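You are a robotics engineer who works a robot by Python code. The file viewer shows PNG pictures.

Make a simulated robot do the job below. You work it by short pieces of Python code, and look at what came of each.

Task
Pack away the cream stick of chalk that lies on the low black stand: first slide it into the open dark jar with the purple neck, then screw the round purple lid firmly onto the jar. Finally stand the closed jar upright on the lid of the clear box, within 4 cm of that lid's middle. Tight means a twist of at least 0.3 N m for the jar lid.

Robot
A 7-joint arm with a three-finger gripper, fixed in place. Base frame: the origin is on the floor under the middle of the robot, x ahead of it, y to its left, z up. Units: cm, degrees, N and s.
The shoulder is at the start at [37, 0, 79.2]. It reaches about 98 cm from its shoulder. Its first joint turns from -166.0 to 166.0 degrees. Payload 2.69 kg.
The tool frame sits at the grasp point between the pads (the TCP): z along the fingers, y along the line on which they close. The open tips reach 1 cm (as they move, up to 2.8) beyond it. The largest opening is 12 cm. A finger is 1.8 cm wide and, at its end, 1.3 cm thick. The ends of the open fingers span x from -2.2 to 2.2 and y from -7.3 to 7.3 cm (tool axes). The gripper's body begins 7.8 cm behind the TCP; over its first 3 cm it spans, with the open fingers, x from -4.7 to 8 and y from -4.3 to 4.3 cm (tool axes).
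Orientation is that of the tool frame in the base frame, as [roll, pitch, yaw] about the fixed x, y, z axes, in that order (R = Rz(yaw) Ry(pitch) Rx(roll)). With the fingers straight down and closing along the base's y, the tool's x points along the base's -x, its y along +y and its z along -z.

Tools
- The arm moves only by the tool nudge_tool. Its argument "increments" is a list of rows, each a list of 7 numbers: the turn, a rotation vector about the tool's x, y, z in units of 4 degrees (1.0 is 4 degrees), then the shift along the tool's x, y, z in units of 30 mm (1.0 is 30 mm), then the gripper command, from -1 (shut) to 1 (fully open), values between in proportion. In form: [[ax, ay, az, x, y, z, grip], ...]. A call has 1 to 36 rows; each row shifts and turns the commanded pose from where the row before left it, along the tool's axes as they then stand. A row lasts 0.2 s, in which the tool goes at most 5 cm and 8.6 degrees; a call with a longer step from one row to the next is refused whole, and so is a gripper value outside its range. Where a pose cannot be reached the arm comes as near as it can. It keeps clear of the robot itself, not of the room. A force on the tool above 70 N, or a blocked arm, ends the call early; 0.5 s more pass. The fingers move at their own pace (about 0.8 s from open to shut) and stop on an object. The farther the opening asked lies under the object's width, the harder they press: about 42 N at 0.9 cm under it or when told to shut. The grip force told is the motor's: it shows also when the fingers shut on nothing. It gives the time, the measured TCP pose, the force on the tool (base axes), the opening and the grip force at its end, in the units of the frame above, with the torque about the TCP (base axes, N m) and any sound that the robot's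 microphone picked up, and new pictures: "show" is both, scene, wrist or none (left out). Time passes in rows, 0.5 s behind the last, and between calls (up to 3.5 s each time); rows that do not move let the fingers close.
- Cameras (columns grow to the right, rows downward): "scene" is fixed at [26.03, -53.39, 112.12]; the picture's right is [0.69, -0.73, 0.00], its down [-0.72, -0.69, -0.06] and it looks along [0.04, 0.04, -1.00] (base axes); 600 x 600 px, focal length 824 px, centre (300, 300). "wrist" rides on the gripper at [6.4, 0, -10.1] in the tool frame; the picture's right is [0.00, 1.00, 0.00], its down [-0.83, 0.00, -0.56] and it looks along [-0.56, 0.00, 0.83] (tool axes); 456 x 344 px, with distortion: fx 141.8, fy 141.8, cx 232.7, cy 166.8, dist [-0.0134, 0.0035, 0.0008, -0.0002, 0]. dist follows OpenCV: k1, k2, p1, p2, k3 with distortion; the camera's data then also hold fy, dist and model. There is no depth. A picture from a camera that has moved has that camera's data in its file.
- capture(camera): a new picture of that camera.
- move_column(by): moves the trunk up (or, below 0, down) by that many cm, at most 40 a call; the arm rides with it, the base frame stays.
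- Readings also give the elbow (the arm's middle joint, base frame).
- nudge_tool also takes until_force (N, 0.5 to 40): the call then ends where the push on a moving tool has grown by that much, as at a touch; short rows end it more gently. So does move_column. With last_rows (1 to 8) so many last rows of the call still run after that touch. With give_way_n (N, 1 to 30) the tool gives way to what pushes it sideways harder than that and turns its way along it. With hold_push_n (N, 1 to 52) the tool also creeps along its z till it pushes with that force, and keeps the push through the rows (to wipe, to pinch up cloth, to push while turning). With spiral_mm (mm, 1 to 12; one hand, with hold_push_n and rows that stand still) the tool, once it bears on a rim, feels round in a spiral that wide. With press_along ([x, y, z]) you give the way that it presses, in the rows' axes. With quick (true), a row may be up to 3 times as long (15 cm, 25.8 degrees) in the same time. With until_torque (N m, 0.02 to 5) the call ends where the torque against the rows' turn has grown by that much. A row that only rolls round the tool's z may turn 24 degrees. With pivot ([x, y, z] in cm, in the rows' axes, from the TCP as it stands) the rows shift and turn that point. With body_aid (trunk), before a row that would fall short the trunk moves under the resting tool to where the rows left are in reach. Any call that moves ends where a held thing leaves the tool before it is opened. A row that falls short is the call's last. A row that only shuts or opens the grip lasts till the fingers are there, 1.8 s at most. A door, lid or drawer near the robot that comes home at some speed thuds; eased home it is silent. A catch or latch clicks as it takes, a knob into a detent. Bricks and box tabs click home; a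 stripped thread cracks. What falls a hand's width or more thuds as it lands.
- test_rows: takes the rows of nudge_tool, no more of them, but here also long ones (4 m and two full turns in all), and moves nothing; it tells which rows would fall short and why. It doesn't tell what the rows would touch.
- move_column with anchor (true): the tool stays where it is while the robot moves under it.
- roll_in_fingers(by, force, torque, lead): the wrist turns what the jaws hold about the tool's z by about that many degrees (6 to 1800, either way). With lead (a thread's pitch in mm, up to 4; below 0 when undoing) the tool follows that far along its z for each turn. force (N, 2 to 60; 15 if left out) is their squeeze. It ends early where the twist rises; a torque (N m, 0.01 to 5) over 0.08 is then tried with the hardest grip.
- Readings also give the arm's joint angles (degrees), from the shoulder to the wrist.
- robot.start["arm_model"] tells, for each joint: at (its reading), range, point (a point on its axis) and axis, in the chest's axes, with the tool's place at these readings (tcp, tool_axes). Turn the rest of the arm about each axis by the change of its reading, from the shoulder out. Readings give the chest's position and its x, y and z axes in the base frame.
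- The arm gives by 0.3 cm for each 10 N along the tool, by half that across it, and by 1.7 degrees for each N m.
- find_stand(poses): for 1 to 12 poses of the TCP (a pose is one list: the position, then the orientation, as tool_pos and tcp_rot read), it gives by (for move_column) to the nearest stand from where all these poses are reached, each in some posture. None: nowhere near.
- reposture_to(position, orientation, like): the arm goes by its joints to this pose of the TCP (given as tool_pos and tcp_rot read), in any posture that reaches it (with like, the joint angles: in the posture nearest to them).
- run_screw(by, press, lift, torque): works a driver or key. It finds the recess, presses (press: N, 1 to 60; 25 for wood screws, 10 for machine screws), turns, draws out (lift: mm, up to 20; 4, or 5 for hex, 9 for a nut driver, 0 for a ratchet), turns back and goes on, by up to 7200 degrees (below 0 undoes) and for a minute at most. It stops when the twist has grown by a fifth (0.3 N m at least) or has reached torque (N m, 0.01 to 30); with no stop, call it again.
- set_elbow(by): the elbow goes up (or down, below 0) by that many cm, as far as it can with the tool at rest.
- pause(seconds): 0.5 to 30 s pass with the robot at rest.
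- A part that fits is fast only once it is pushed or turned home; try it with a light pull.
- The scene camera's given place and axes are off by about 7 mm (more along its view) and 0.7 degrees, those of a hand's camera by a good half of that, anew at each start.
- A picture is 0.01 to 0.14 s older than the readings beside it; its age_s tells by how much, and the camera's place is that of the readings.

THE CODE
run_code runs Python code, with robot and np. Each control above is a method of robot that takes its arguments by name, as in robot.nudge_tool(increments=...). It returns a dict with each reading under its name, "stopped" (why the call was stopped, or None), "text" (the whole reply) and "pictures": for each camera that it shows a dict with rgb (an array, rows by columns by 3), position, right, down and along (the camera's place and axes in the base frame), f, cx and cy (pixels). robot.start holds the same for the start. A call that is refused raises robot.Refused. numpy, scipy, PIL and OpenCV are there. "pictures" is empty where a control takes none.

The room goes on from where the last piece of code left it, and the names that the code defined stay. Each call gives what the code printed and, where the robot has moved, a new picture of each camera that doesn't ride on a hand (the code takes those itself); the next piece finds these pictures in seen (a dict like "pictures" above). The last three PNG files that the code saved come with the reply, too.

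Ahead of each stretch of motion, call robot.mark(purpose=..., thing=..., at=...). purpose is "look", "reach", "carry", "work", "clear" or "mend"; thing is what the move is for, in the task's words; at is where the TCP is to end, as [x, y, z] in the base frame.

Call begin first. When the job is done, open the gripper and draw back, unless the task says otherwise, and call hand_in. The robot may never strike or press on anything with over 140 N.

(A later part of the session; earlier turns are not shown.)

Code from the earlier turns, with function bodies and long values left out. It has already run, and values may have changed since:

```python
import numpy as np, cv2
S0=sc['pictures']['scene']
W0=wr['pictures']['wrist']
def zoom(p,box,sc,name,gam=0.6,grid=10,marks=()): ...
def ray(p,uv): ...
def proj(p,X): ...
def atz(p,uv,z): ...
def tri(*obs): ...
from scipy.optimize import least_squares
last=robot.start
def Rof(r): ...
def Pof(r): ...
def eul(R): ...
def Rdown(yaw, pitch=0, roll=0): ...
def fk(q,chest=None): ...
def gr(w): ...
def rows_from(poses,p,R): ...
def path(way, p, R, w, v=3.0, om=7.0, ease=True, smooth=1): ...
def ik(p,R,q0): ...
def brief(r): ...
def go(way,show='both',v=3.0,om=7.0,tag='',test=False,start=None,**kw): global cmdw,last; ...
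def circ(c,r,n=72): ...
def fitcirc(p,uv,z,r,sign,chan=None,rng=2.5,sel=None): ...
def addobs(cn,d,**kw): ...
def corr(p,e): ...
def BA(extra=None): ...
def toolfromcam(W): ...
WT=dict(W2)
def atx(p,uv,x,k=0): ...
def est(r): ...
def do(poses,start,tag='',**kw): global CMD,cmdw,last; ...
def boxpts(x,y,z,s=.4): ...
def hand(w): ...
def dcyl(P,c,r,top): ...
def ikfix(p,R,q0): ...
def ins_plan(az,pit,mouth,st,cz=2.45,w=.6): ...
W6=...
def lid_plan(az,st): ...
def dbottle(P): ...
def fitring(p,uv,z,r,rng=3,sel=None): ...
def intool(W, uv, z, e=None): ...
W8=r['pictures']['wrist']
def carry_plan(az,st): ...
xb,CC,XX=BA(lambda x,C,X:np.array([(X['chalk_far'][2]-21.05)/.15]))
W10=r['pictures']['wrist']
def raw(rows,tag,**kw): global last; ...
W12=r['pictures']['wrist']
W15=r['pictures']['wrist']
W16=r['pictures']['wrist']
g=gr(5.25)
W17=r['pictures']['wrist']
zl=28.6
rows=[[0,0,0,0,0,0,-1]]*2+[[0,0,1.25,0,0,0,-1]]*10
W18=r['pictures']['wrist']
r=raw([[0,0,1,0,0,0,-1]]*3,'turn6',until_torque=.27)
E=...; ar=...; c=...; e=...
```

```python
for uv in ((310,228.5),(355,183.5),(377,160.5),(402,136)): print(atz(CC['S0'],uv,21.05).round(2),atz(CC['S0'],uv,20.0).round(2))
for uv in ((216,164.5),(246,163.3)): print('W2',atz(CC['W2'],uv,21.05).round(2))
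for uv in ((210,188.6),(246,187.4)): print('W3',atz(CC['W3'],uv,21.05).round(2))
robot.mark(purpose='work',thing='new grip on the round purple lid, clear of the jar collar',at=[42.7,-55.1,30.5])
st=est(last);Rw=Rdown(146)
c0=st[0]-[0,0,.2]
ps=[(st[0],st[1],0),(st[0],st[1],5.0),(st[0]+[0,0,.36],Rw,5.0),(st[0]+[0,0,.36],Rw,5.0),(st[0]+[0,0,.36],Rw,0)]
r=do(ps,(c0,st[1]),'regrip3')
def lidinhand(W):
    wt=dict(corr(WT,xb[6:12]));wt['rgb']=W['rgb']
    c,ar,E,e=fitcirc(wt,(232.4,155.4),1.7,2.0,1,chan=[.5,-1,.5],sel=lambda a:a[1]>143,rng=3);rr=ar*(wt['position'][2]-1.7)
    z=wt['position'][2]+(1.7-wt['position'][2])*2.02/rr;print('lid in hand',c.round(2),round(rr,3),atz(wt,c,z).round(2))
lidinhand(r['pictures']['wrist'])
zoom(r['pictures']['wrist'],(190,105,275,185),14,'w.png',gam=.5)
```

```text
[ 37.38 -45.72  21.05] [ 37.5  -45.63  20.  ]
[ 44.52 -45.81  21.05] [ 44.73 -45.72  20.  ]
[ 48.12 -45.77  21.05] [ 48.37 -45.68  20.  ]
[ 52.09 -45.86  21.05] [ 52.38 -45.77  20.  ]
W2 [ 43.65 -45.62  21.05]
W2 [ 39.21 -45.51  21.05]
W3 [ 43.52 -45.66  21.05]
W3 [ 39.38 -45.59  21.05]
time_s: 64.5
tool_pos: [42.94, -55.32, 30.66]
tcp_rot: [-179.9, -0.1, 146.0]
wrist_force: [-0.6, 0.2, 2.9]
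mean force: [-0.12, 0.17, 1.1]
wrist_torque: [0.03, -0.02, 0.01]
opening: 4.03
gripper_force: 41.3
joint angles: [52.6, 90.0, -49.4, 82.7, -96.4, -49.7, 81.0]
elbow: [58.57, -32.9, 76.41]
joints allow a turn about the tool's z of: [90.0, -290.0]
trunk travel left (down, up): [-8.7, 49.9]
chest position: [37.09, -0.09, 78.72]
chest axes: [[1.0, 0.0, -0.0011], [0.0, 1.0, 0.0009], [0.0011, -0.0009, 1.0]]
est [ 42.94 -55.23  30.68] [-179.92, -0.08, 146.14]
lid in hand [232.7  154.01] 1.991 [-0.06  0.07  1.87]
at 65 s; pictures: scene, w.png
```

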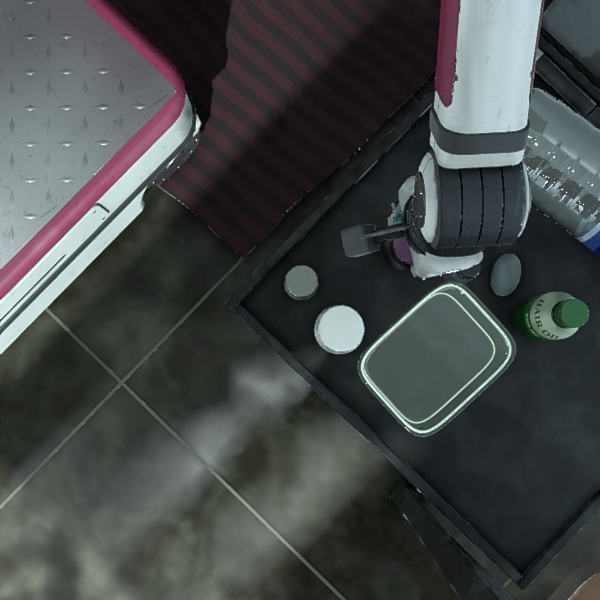

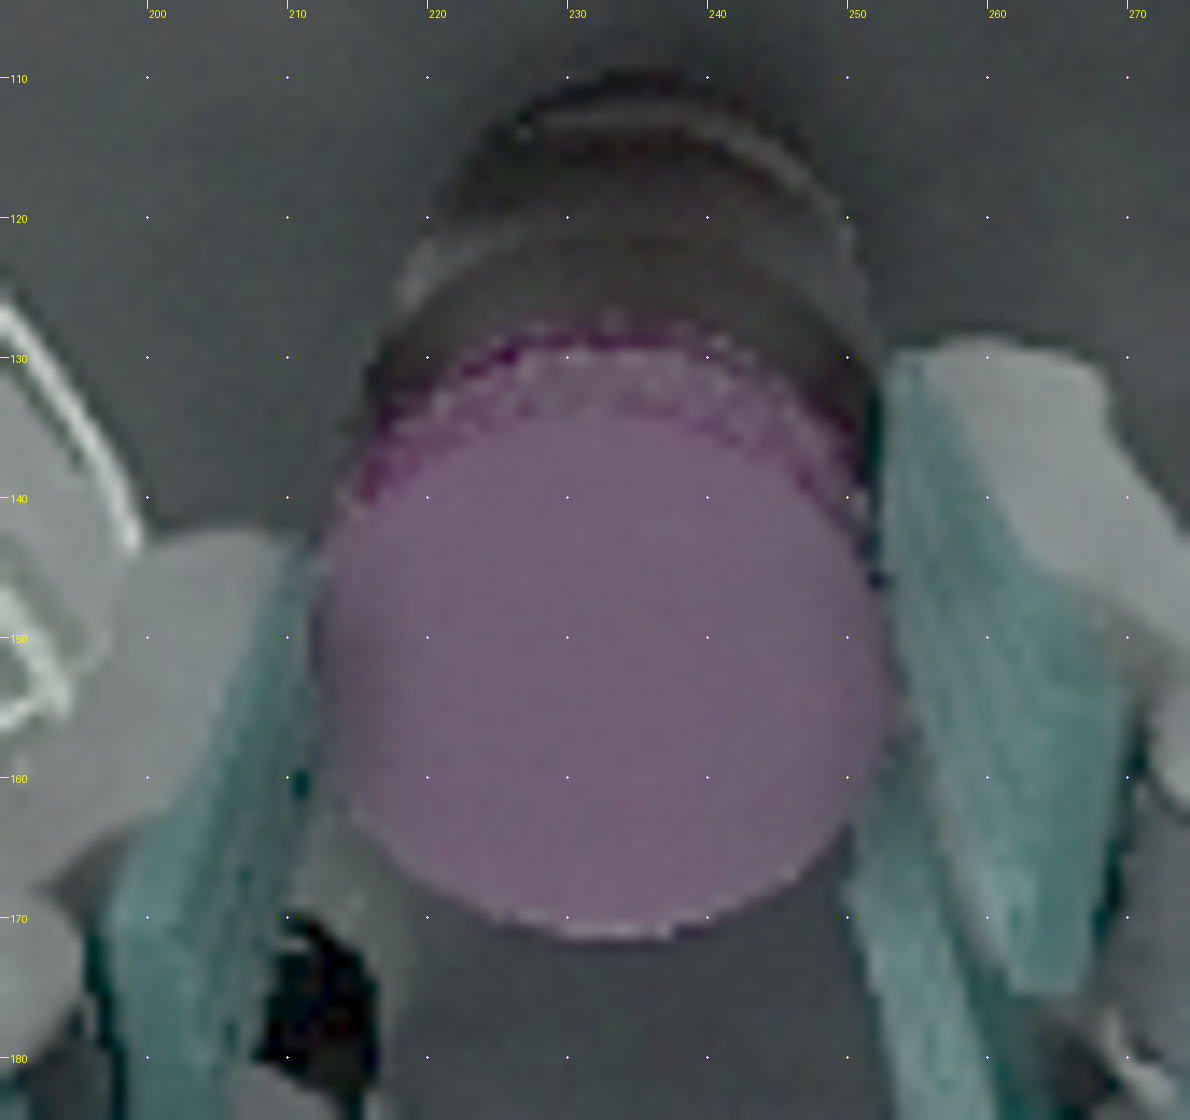

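```python
W=robot.capture(camera='wrist')['pictures']['wrist']
def jarmarks(W,zlid=28.64):
    c2=corr(W,xb[6:12]);c,ar,E,e=fitcirc(c2,(232.4,155),zlid,2.0,1,chan=[.5,-1,.5],sel=lambda a:a[1]>143,rng=3);X=atz(c2,c,zlid);print('lid',X.round(2),round(ar*(c2['position'][2]-zlid),3))
    return list(proj(c2,circ(X-[0,0,8.5],2.15,40)))
zoom(W,(200,100,265,180),14,'w.png',gam=.5,marks=jarmarks(W))
zoom(W18,(200,100,265,180),14,'w2.png',gam=.5,marks=jarmarks(W18))
zoom(W17,(200,100,265,180),14,'w3.png',gam=.5,marks=jarmarks(W17))
```

```text
lid [ 43.05 -55.12  28.64] 2.036
lid [ 42.73 -55.15  28.64] 2.049
lid [ 42.87 -54.66  28.64] 2.077
at 65 s; pictures: w.png, w2.png, w3.png
```

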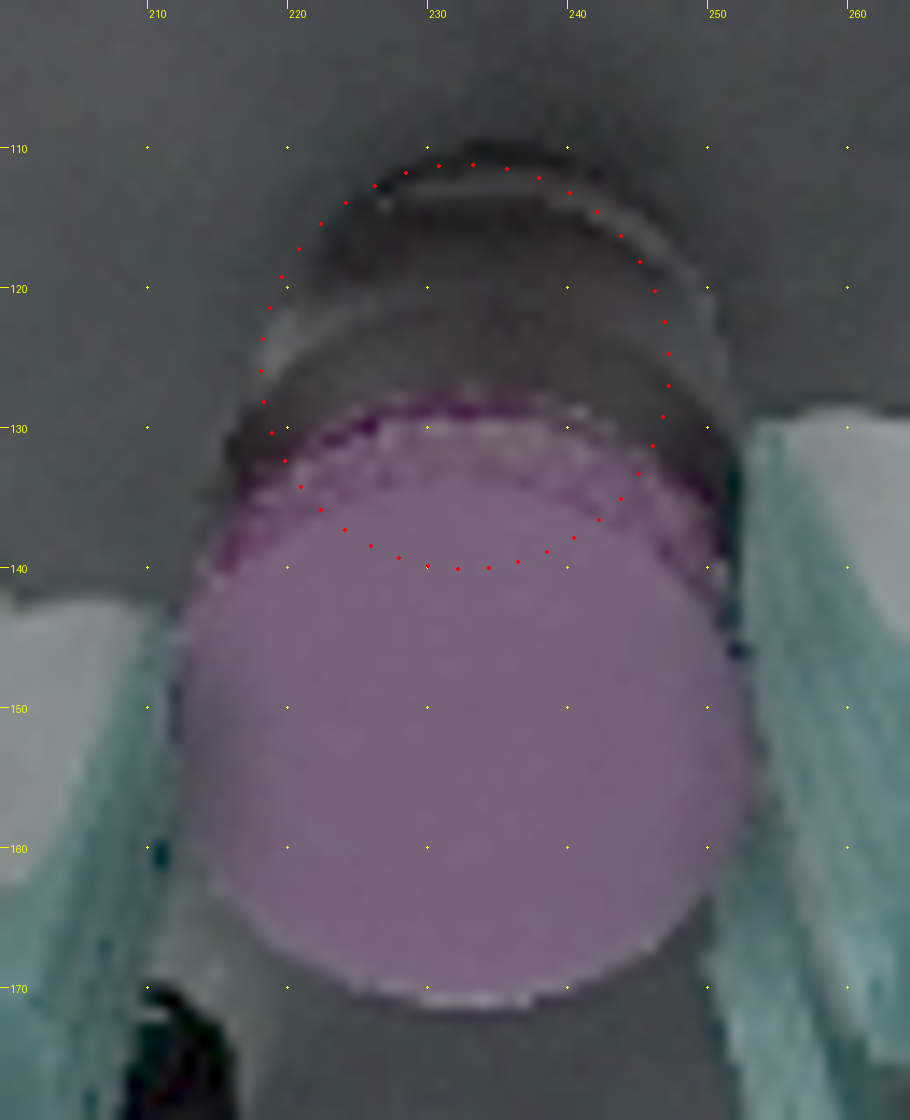

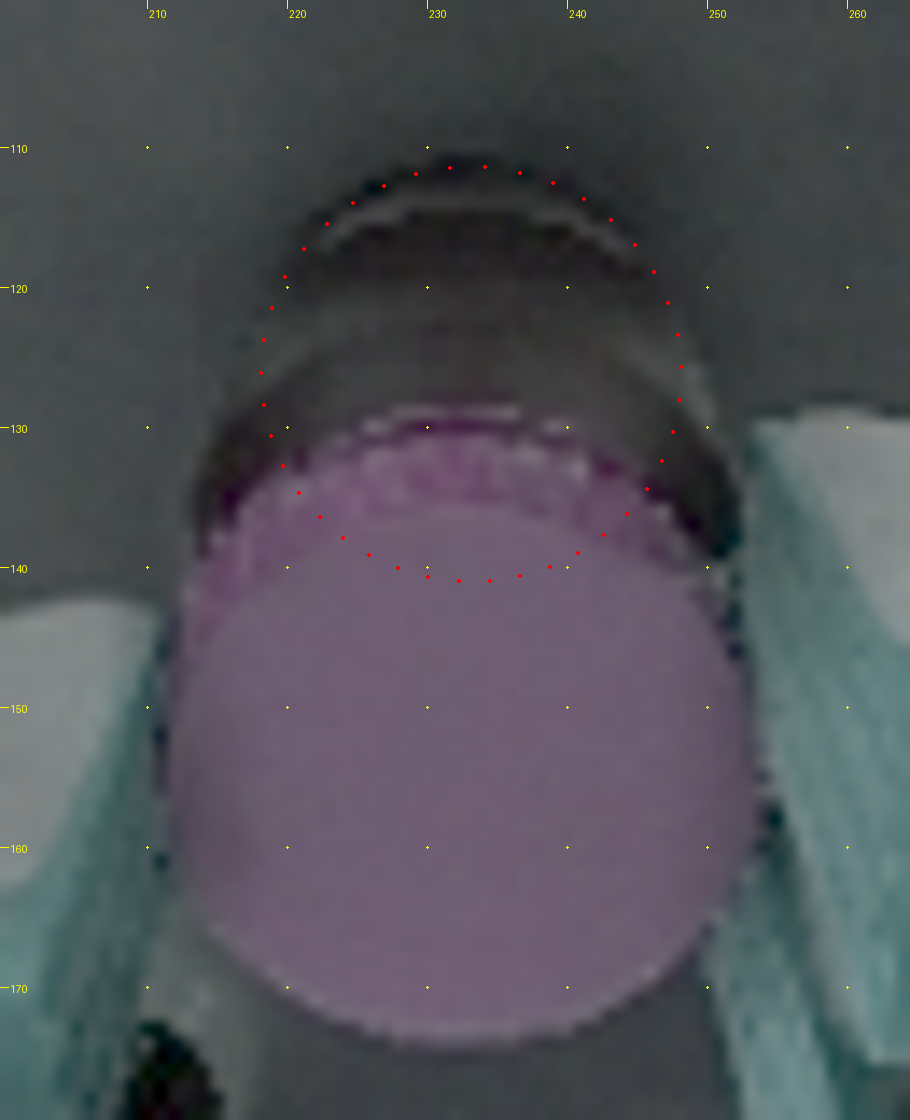

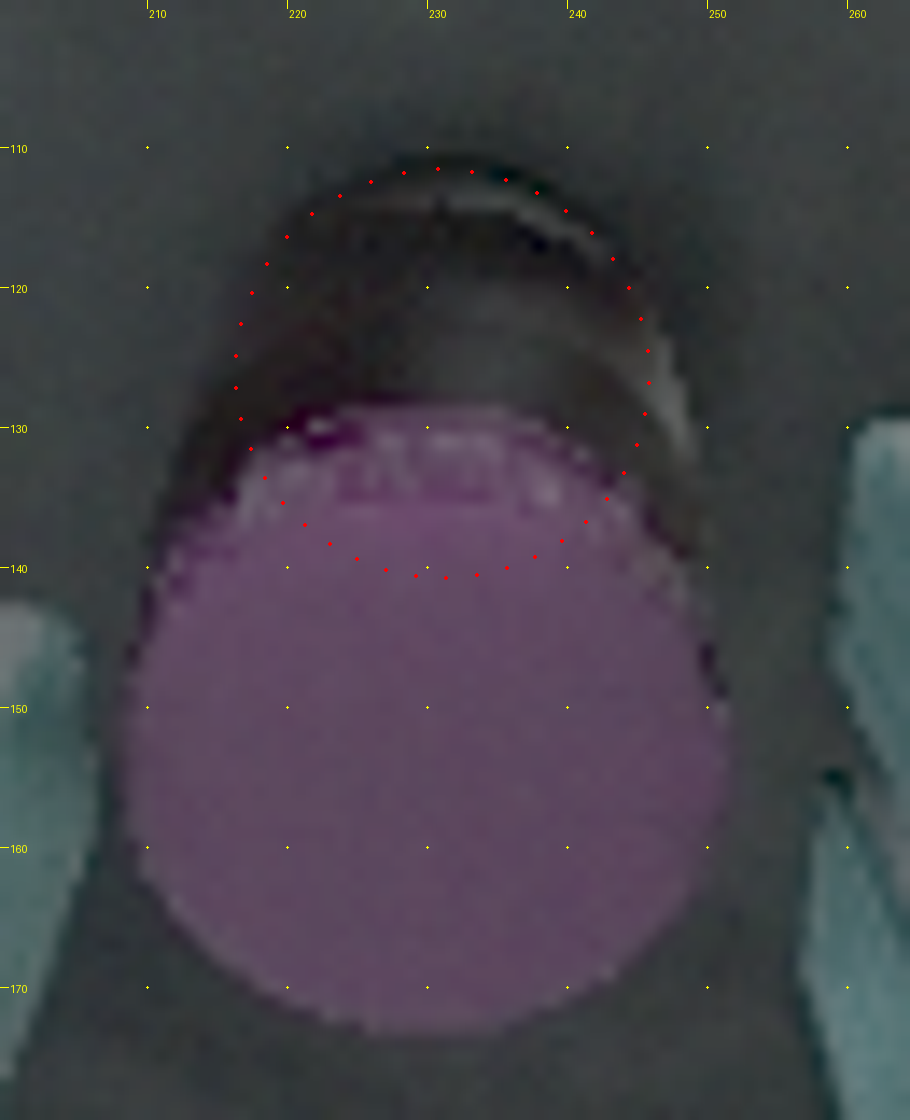

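```python
st=est(last);z0=st[0][2]
robot.mark(purpose='carry',thing='jar against the rim of the stand, to wedge it',at=[43.0,-48.0,30.7])
ps=[([43,-54.6,z0+.35],Rdown(147),0),([43,-52.5,z0+.4],Rdown(151),0),([43,-50.3,z0+.4],Rdown(155),0),([43,-48.9,z0+.15],Rdown(156),0)]+[([43,y,z0+.1],Rdown(156),0) for y in np.arange(-48.6,-47.45,.16)]
r=do(ps,st,'rim',until_force=5)
W=r['pictures']['wrist'];lidinhand(W)
zoom(W,(190,90,285,180),12,'w.png',gam=.5,marks=jarmarks(W,est(r)[0][2]-1.95))
```

```text
time_s: 69.0
tool_pos: [43.06, -48.3, 30.62]
tcp_rot: [-179.3, 0.4, 155.6]
wrist_force: [0.8, -2.3, 0.2]
wrist_torque: [-0.24, -0.01, -0.02]
opening: 4.03
gripper_force: 41.4
joint angles: [48.6, 85.4, -44.5, 98.7, -86.5, -43.9, 57.1]
elbow: [61.03, -31.34, 79.23]
joints allow a turn about the tool's z of: [110.0, -230.0]
trunk travel left (down, up): [-8.7, 49.9]
chest position: [37.09, -0.09, 78.72]
chest axes: [[1.0, 0.0, -0.0012], [0.0, 1.0, 0.0009], [0.0012, -0.0009, 1.0]]
stopped in row 11: the force on the tool changed by as much as was asked; the commanded pose now lies on the row's line, as far along as the tool got
est [ 43.04 -48.29  30.71] [-179.27, 0.44, 155.78]
lid in hand [232.71 154.13] 1.985 [-0.1   0.07  1.91]
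lid [ 43.12 -48.3   28.76] 2.046
at 69 s; pictures: scene, w.png
```

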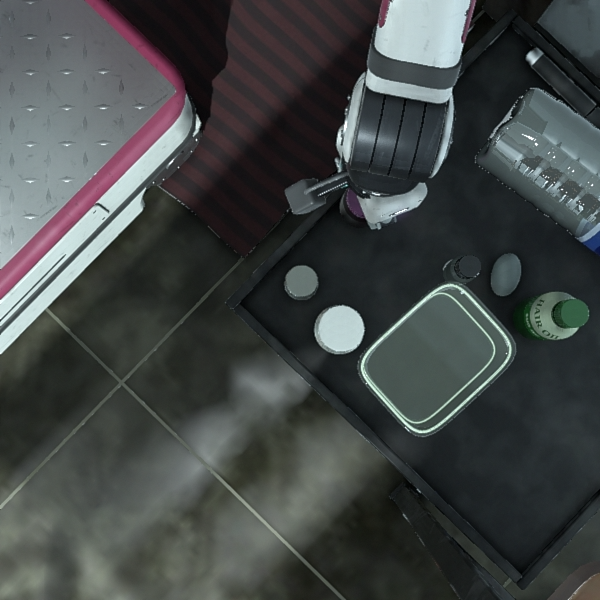

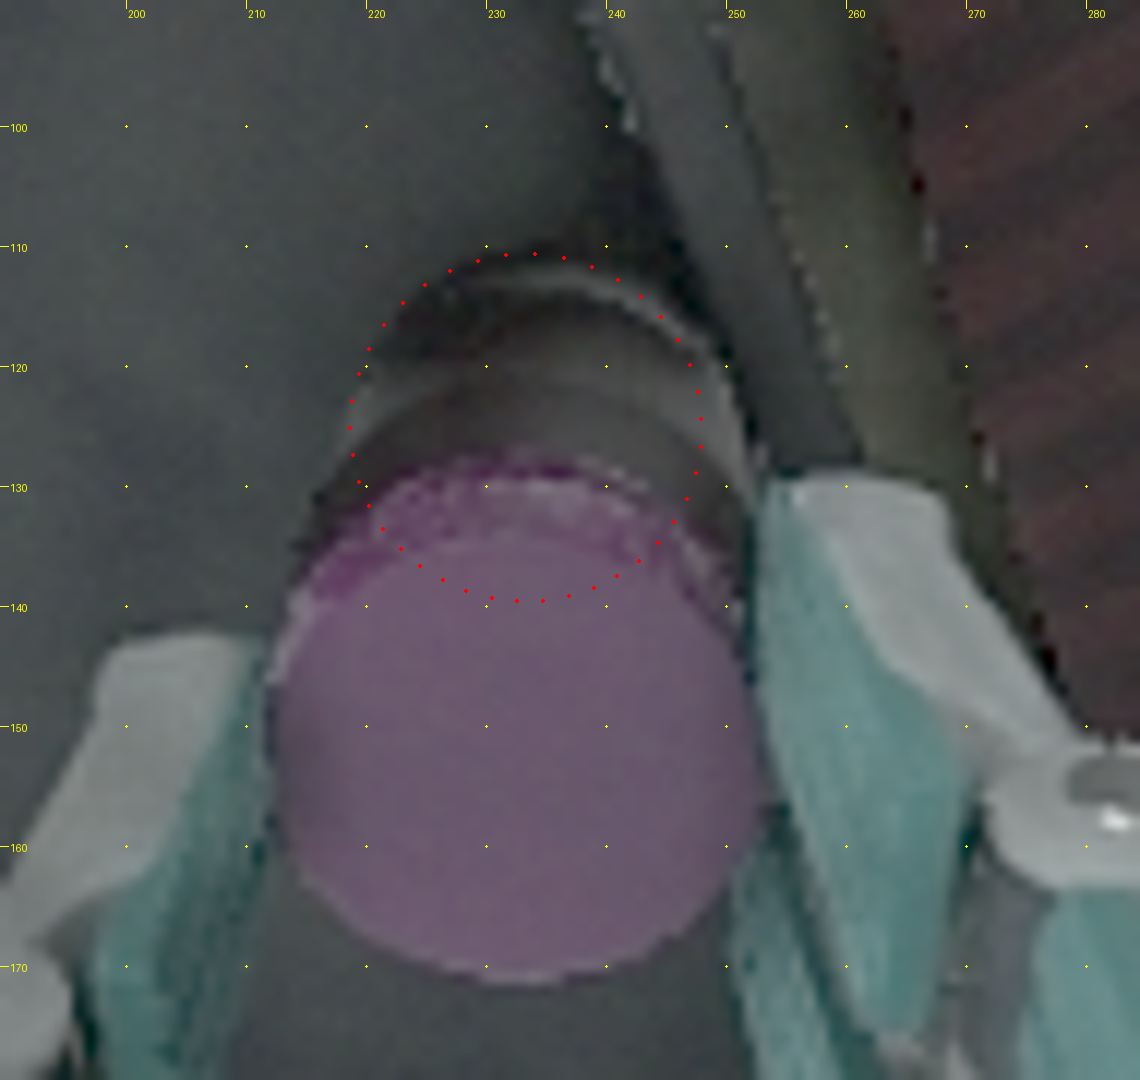

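```python
robot.mark(purpose='work',thing='wedge the jar between stand and rim',at=[43.0,-48.0,30.6])
Rn=est(last)[1];d=Rn.T@np.array([.15,.85,-1.7])/3/4
r=raw([[0,0,0,*map(float,d),-1]]*4,'wedge')
W=r['pictures']['wrist'];lidinhand(W)
zoom(W,(190,90,285,180),12,'w.png',gam=.5,marks=jarmarks(W))
```

```text
time_s: 70.1
tool_pos: [43.02, -48.12, 30.56]
tcp_rot: [-177.9, 0.6, 155.8]
wrist_force: [0.1, -7.0, 35.2]
wrist_torque: [-0.8, 0.12, 0.0]
opening: 4.03
gripper_force: 41.1
joint angles: [48.1, 85.3, -43.9, 100.0, -83.9, -42.4, 54.9]
elbow: [61.18, -31.21, 79.67]
joints allow a turn about the tool's z of: [110.0, -230.0]
trunk travel left (down, up): [-8.7, 49.9]
chest position: [36.99, -0.02, 78.89]
chest axes: [[1.0, -0.0001, -0.0006], [0.0001, 1.0, 0.0], [0.0006, 0.0, 1.0]]
est [ 43.02 -48.04  30.59] [-177.91, 0.62, 155.88]
lid in hand [232.71 154.07] 1.994 [-0.06  0.07  1.85]
lid [ 43.08 -48.03  28.64] 2.033
at 70 s; pictures: scene, w.png
```

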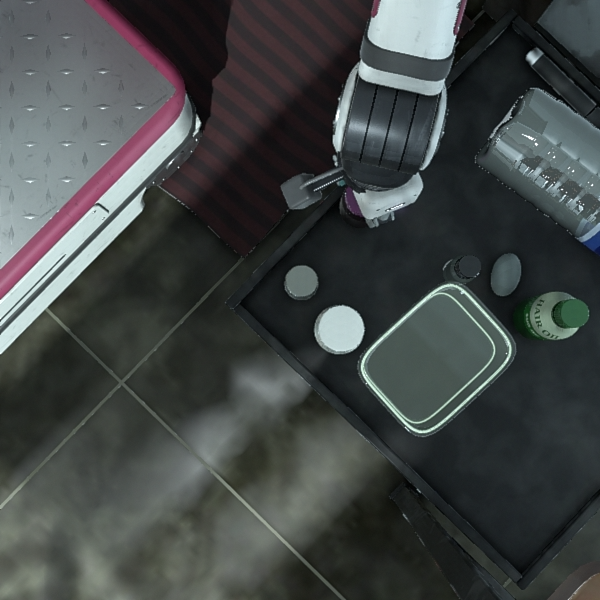

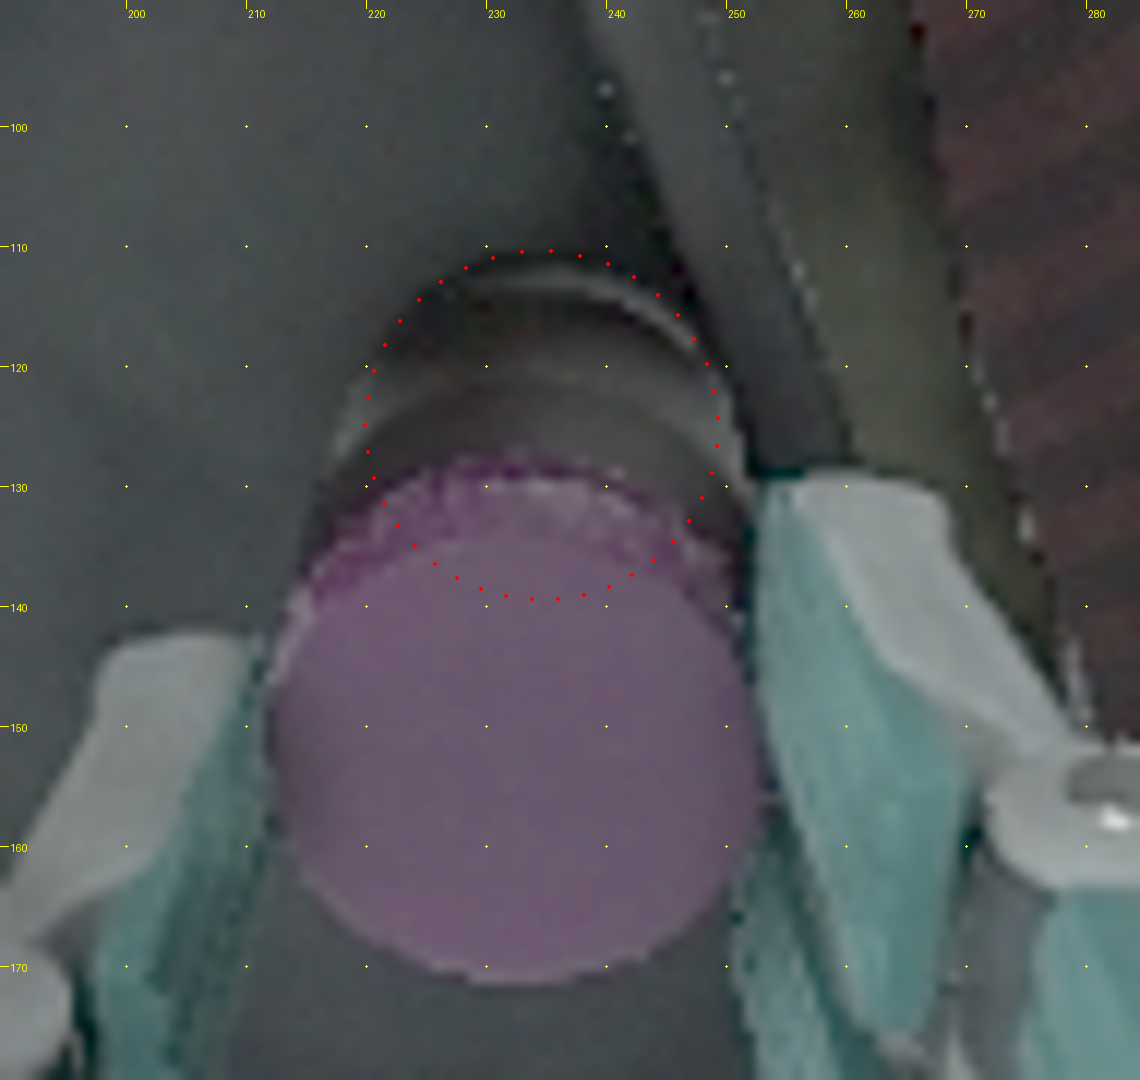

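```python
robot.mark(purpose='work',thing='screw the round purple lid tight on the wedged jar',at=[43.0,-48.0,30.5])
p=np.zeros(3);ps=[(np.array([.05,.25,0]),Rdown(156),0),(np.array([.1,.5,0]),Rdown(156),0)]
for k in range(1,12): ps.append((np.array([.1+.03*k,.5+.02*k,0]),Rdown(156-4*k),0))
r=raw(rows_from(ps,p,Rdown(156)),'turn7',hold_push_n=52,until_torque=.45)
W=r['pictures']['wrist'];lidinhand(W)
zoom(W,(190,90,285,180),12,'w.png',gam=.5,marks=jarmarks(W))
```

```text
time_s: 74.1
tool_pos: [42.87, -47.61, 30.48]
tcp_rot: [-177.7, 1.0, 117.1]
wrist_force: [0.7, -1.2, 5.4]
wrist_torque: [-0.03, -0.08, 0.01]
opening: 3.99
gripper_force: 41.6
joint angles: [49.0, 83.8, -41.9, 100.7, -85.9, -39.3, 93.8]
elbow: [60.98, -31.59, 80.44]
joints allow a turn about the tool's z of: [70.0, -280.0]
trunk travel left (down, up): [-8.7, 49.9]
chest position: [37.0, -0.1, 78.81]
chest axes: [[1.0, 0.0002, -0.0011], [-0.0002, 1.0, 0.0008], [0.0011, -0.0008, 1.0]]
stopped in row 13: the torque grew by the amount asked; the commanded pose is now the measured one
est [ 42.86 -47.61  30.59] [-177.71, 1.08, 117.23]
lid in hand [232.6  154.68] 2.013 [-0.06  0.06  1.74]
lid [ 42.92 -47.83  28.64] 2.084
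at 74 s; pictures: scene, w.png
```

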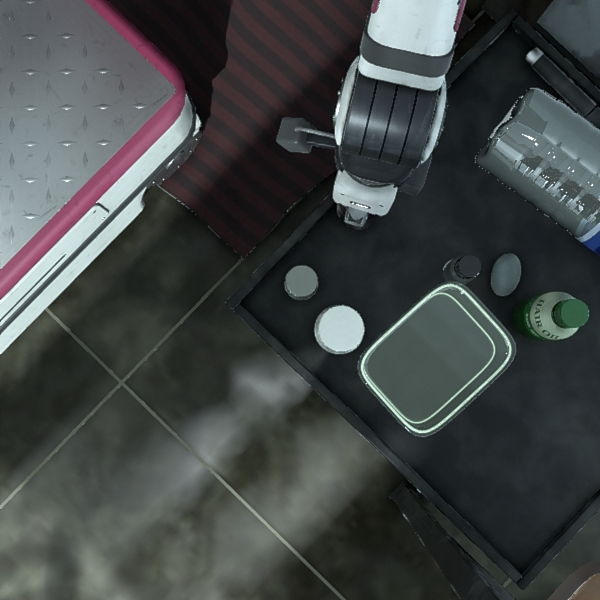

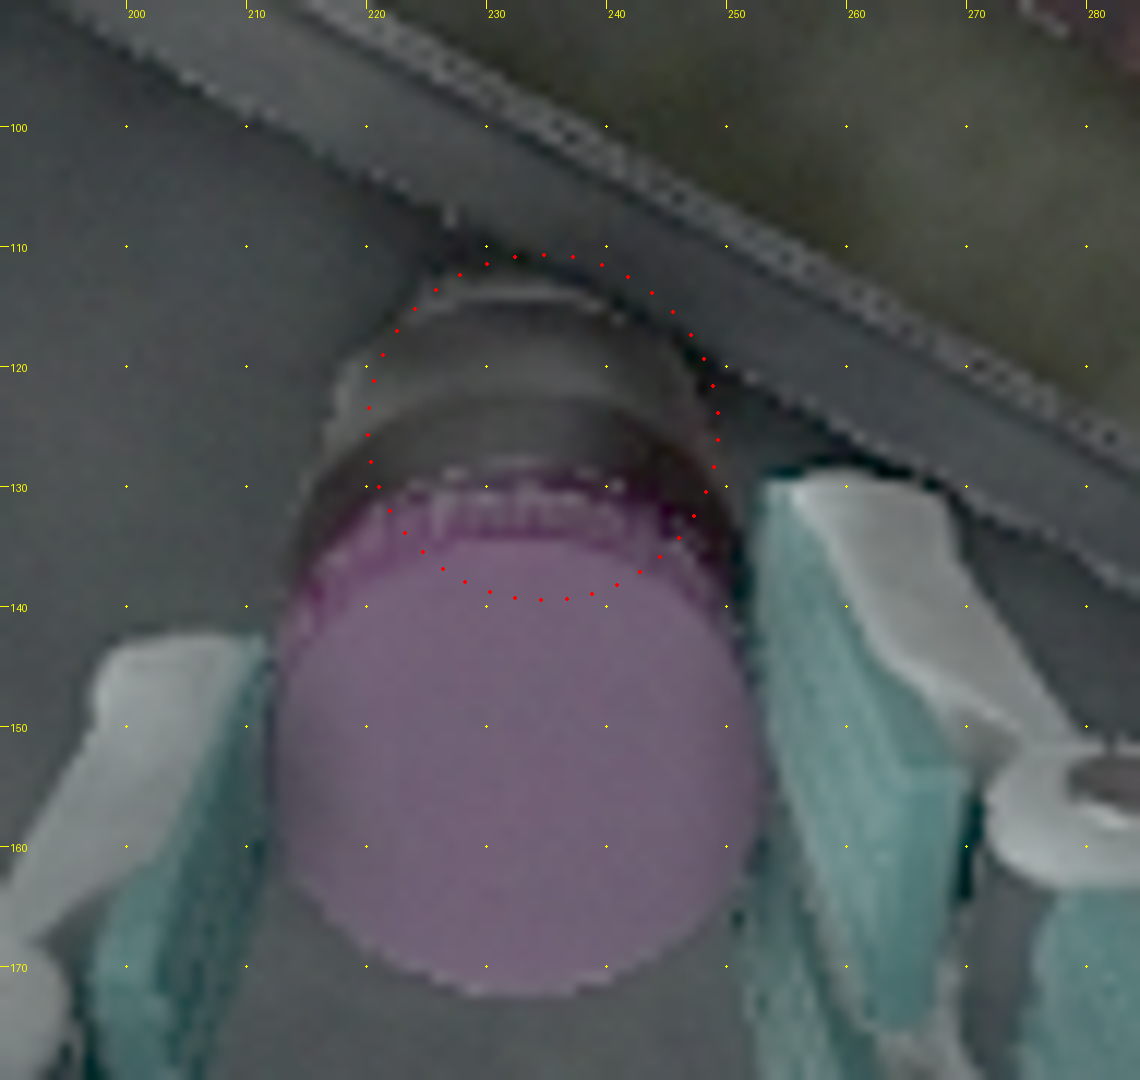

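```python
def rrect(v,n=14):
    cx,cy,z,a,b,rc,th=v;P=[]
    for i,(sx,sy) in enumerate(((1,1),(-1,1),(-1,-1),(1,-1))):
        for t in np.linspace(0,np.pi/2,6): P.append((sx*(a-rc)+rc*np.cos(t+i*np.pi/2),sy*(b-rc)+rc*np.sin(t+i*np.pi/2)))
        nx,ny=((-1,1),(-1,-1),(1,-1),(1,1))[i];e=np.array((nx*(a-rc)+rc*np.cos((i+1)*np.pi/2),ny*(b-rc)+rc*np.sin((i+1)*np.pi/2)));s=np.array(P[-1])
        for t in np.linspace(0,1,n)[1:-1]:P.append(tuple(s+(e-s)*t))
    P=np.array(P);c,s=np.cos(np.radians(th)),np.sin(np.radians(th))
    return np.c_[cx+c*P[:,0]-s*P[:,1],cy+s*P[:,0]+c*P[:,1],np.full(len(P),z)]
pts={'S0':[(450,284.7),(509.5,349),(421.5,431.3),(362,365),(400,318),(480,312.5),(465,398.5),(385,402.5)],
'W0':[(85,85),(100,79),(134.5,100),(143,133),(125,138.7),(95,112)],
'W6':[(181,134),(236,111.5),(266,132),(205,119.7),(232,152)],
'W5':[(183.5,149),(235,124.5),(264.3,146.5)]}
def sd(v,X):
    cx,cy,z,a,b,rc,th=v;c,s=np.cos(np.radians(th)),np.sin(np.radians(th));d=X[:2]-[cx,cy];q=np.abs([c*d[0]+s*d[1],-s*d[0]+c*d[1]])-[a-rc,b-rc]
    return np.linalg.norm(np.maximum(q,0))+min(q.max(),0)-rc
so=least_squares(lambda v:[sd(v,atz(CC[k],uv,v[2])) for k in pts for uv in pts[k]],[36,-65,26,7,5.3,2,-5],loss='soft_l1',f_scale=.1);BX=so.x;print(BX.round(2),np.abs(so.fun).max())
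zoom(S0,(340,260,530,450),5,'s.png',marks=list(proj(CC['S0'],rrect(BX)))+list(proj(CC['S0'],BX[:3])))
zoom(W0,(70,65,160,150),10,'w.png',marks=proj(CC['W0'],rrect(BX)))
zoom(W6,(165,95,285,180),9,'w2.png',marks=proj(CC['W6'],rrect(BX)))
```

```text
[ 36.27 -65.14  25.09   7.12   5.44   2.8   -4.55] 0.39857283023728485
at 74 s; pictures: s.png, w.png, w2.png
```

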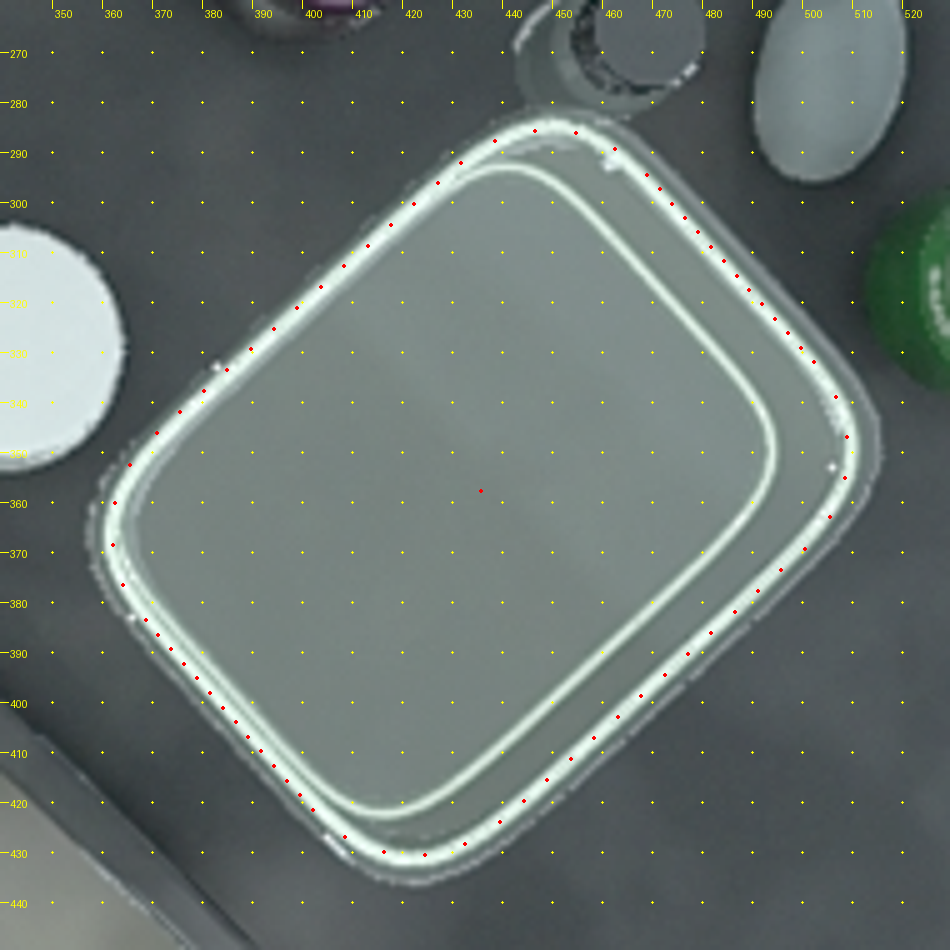

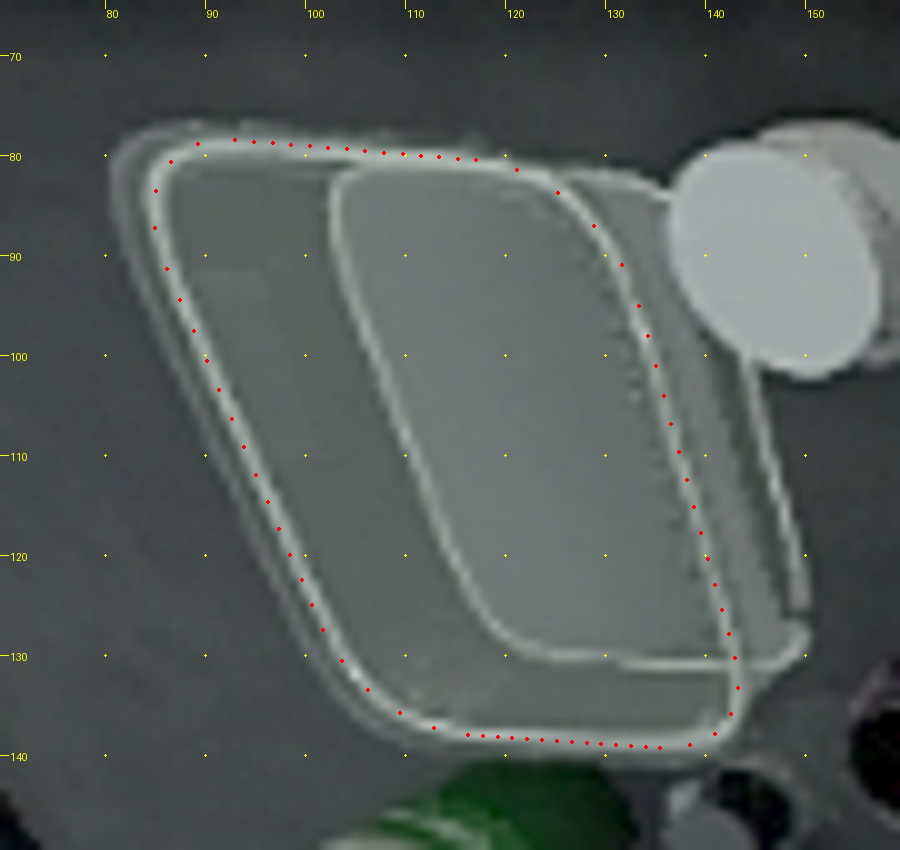

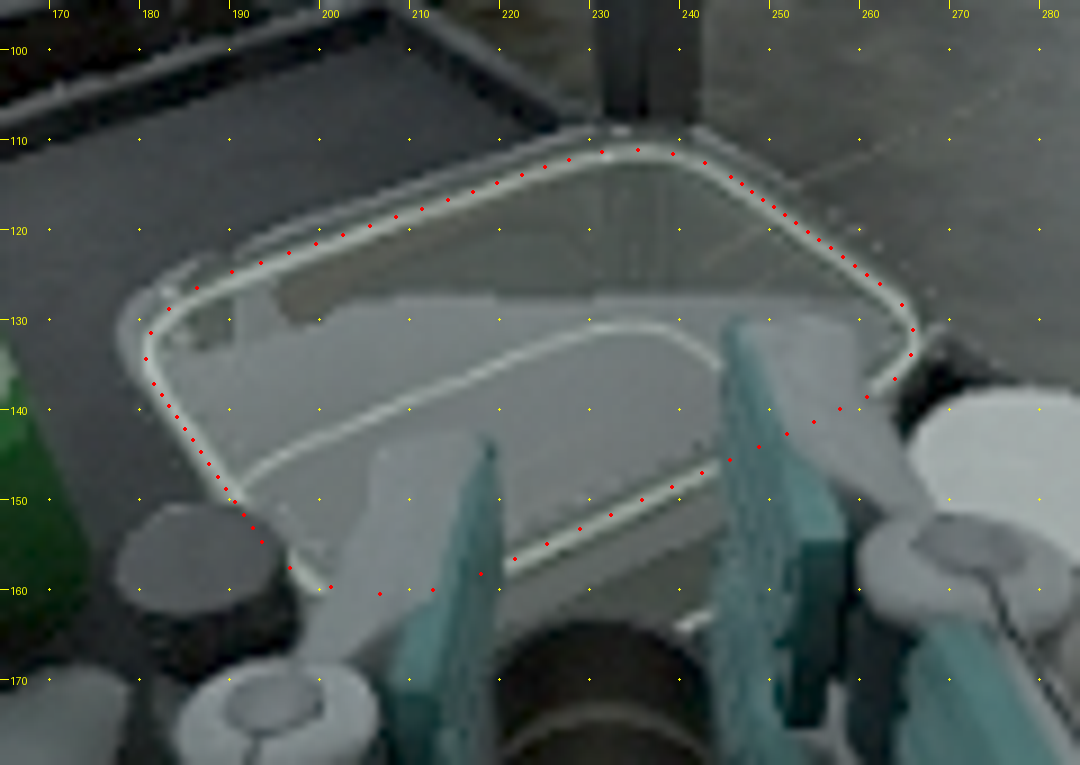

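```python
st=est(last);Rb=Rdown(117)
ps=path([([42.6,-48.7,33],Rb,0),([41,-53,38.3],Rb,0),([36.8,-63.8,38.7],Rb,0),([BX[0],BX[1],37.0],Rb,0)],st[0]-[0,0,.15],st[1],0,v=2.4)
t=robot.test_rows(increments=rows_from(ps+[([BX[0],BX[1],35],Rb,0)],*st))['text'];print(t,len(ps))
if 'every' in t:
    robot.mark(purpose='carry',thing='closed jar onto the lid of the clear box',at=[36.3,-65.1,35.9])
    r=do(ps,(st[0]-[0,0,.15],st[1]),'box_over')
    W=r['pictures']['wrist'];lidinhand(W)
    zoom(W,(160,60,310,200),8,'w.png',gam=.6,marks=jarmarks(W,est(r)[0][2]-1.85)+list(proj(corr(W,xb[6:12]),rrect(BX))))
```

```text
every row is in reach 11
time_s: 76.7
tool_pos: [36.22, -65.08, 36.9]
tcp_rot: [-179.6, 0.0, 117.0]
wrist_force: [-0.2, 0.7, -0.1]
wrist_torque: [0.01, 0.01, 0.01]
opening: 3.99
gripper_force: 41.2
joint angles: [66.4, 89.3, -54.6, 61.9, -109.3, -59.3, 120.3]
elbow: [49.82, -37.03, 77.13]
joints allow a turn about the tool's z of: [50.0, -310.0]
trunk travel left (down, up): [-8.7, 49.9]
chest position: [36.98, -0.15, 78.84]
chest axes: [[1.0, 0.0001, -0.0011], [-0.0001, 1.0, 0.0012], [0.0011, -0.0012, 1.0]]
est [ 36.2  -65.12  36.96] [-179.67, -0.02, 117.14]
lid in hand [232.45 154.71] 2.025 [-0.03  0.05  1.67]
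lid [ 36.26 -65.21  35.11] 2.056
at 77 s; pictures: scene, w.png
```

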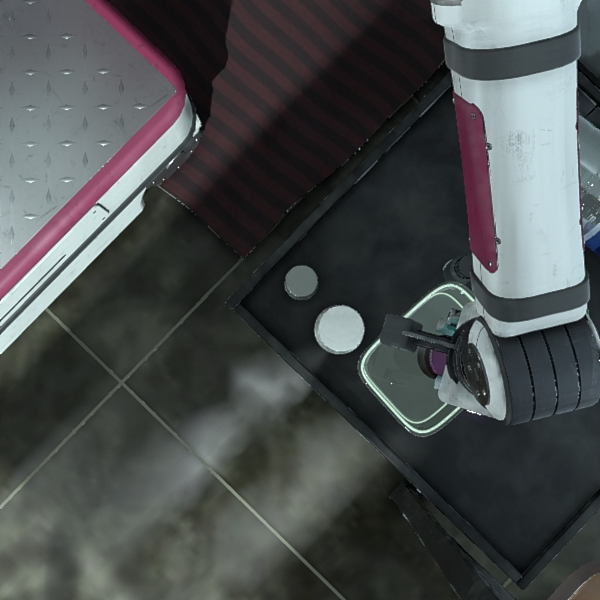

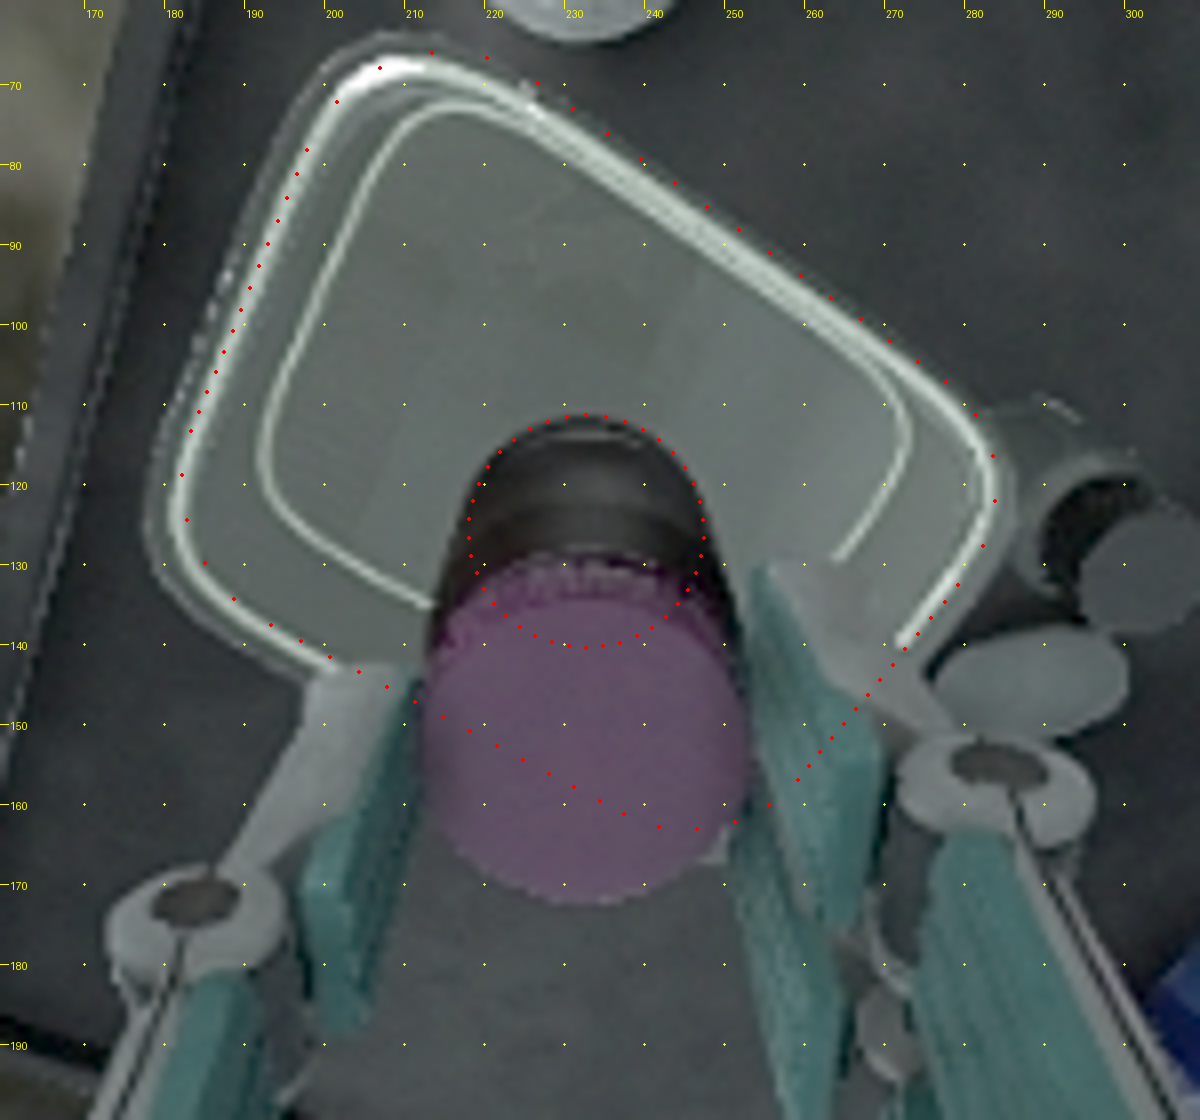

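```python
robot.mark(purpose='carry',thing='closed jar onto the lid of the clear box',at=[36.2,-65.1,35.8])
r=raw([[0,0,0,0,0,.1,-1]]+[[0,0,0,0,0,.05,-1]]*11,'set',until_force=2.5)
W=r['pictures']['wrist'];lidinhand(W)
zoom(W,(160,60,310,200),8,'w.png',gam=.6,marks=jarmarks(W,est(r)[0][2]-1.85))
```

```text
time_s: 78.6
tool_pos: [36.34, -65.38, 36.04]
tcp_rot: [-179.6, -0.1, 117.0]
wrist_force: [-0.5, -0.9, 0.1]
wrist_torque: [-0.02, -0.01, -0.02]
opening: 3.99
gripper_force: 41.1
joint angles: [66.7, 90.3, -54.4, 60.9, -109.1, -59.0, 120.7]
elbow: [49.88, -36.97, 76.35]
joints allow a turn about the tool's z of: [50.0, -310.0]
trunk travel left (down, up): [-8.7, 49.9]
chest position: [36.98, -0.15, 78.84]
chest axes: [[1.0, 0.0, -0.0011], [0.0, 1.0, 0.0012], [0.0011, -0.0012, 1.0]]
stopped in row 7: the force on the tool changed by as much as was asked; the commanded pose now lies on the row's line, as far along as the tool got
est [ 36.31 -65.21  36.1 ] [-179.63, -0.08, 117.15]
lid in hand [232.53 154.9 ] 2.016 [-0.08  0.06  1.72]
lid [ 36.36 -65.12  34.25] 2.04
at 79 s; pictures: scene, w.png
```

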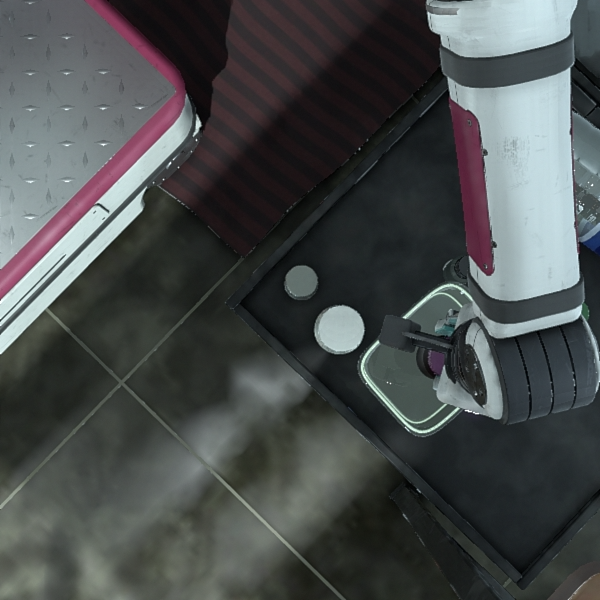

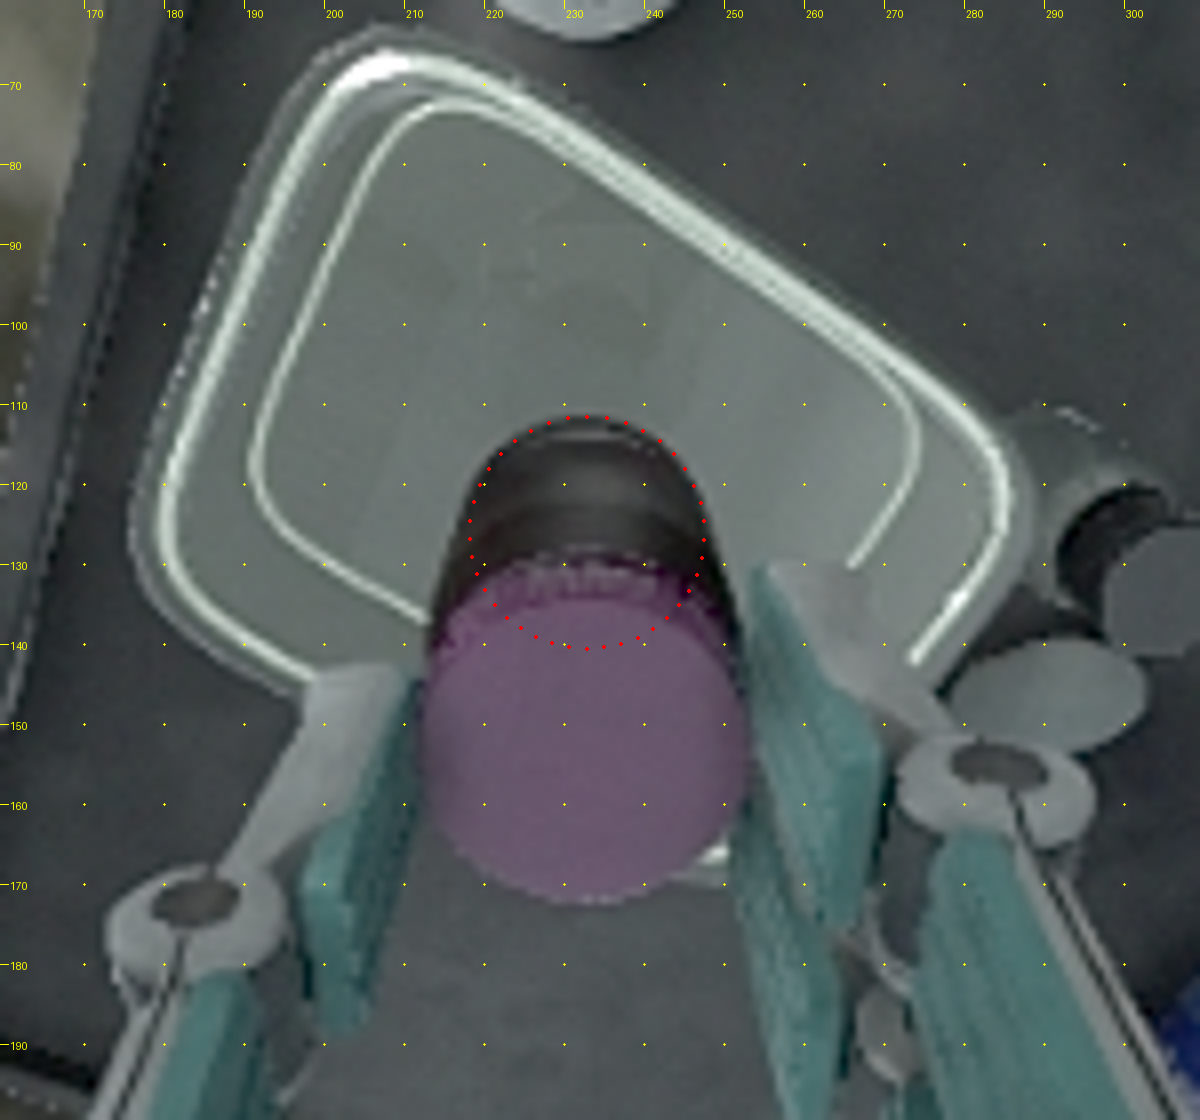

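```python
st=est(last);R=st[1]
ps=[(st[0],R,6.5)]+path([(st[0]+[0,0,5],R,8),([42,-50,47],R,12)],st[0],R,6.5,v=2.8)
t=robot.test_rows(increments=rows_from(ps,*st))['text'];print(t)
if 'every' in t:
    robot.mark(purpose='clear',thing='closed jar on the clear box',at=[42,-50,47])
    r=do(ps,st,'end')
    W=r['pictures']['wrist'];S=r['pictures']['scene']
    c2=corr(W,xb[6:12]);J=np.array([36.33,-65.2,34.2])
    c,ar,E,e=fitcirc(c2,proj(c2,J)[0],J[2],2.03,1,chan=[.5,-1,.5]);print('lid',atz(c2,c,J[2]).round(2),ar*(c2['position'][2]-J[2]),'box',BX[:2])
    zoom(W,(0,0,456,344),3,'w.png',grid=0,marks=[proj(c2,XX[k][:3])[0] for k in ('grey','white','green','smallcap')])
    zoom(S,(260,200,600,460),4,'s.png',grid=0,marks=[proj(CC['S0'],XX[k][:3])[0] for k in ('grey','white','green','smallcap')]+list(proj(CC['S0'],rrect(BX)))+list(proj(CC['S0'],J)))
```

```text
every row is in reach
time_s: 81.5
tool_pos: [41.78, -49.93, 46.88]
tcp_rot: [-179.3, 0.2, 116.7]
wrist_force: [0.1, -0.7, 0.2]
wrist_torque: [0.0, 0.0, 0.0]
opening: 11.98
gripper_force: 0.0
joint angles: [45.2, 68.6, -55.2, 106.6, -104.3, -51.6, 103.1]
elbow: [61.04, -28.79, 91.31]
joints allow a turn about the tool's z of: [70.0, -310.0]
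trunk travel left (down, up): [-8.7, 49.9]
chest position: [36.99, -0.13, 78.84]
chest axes: [[1.0, -0.0001, -0.0012], [0.0001, 1.0, 0.0009], [0.0012, -0.0009, 1.0]]
est [ 41.71 -49.82  46.97] [-179.33, 0.17, 116.88]
lid [ 36.13 -65.22  34.2 ] 2.087729114215875 box [ 36.26948306 -65.14005523]
at 82 s; pictures: scene, w.png, s.png
```

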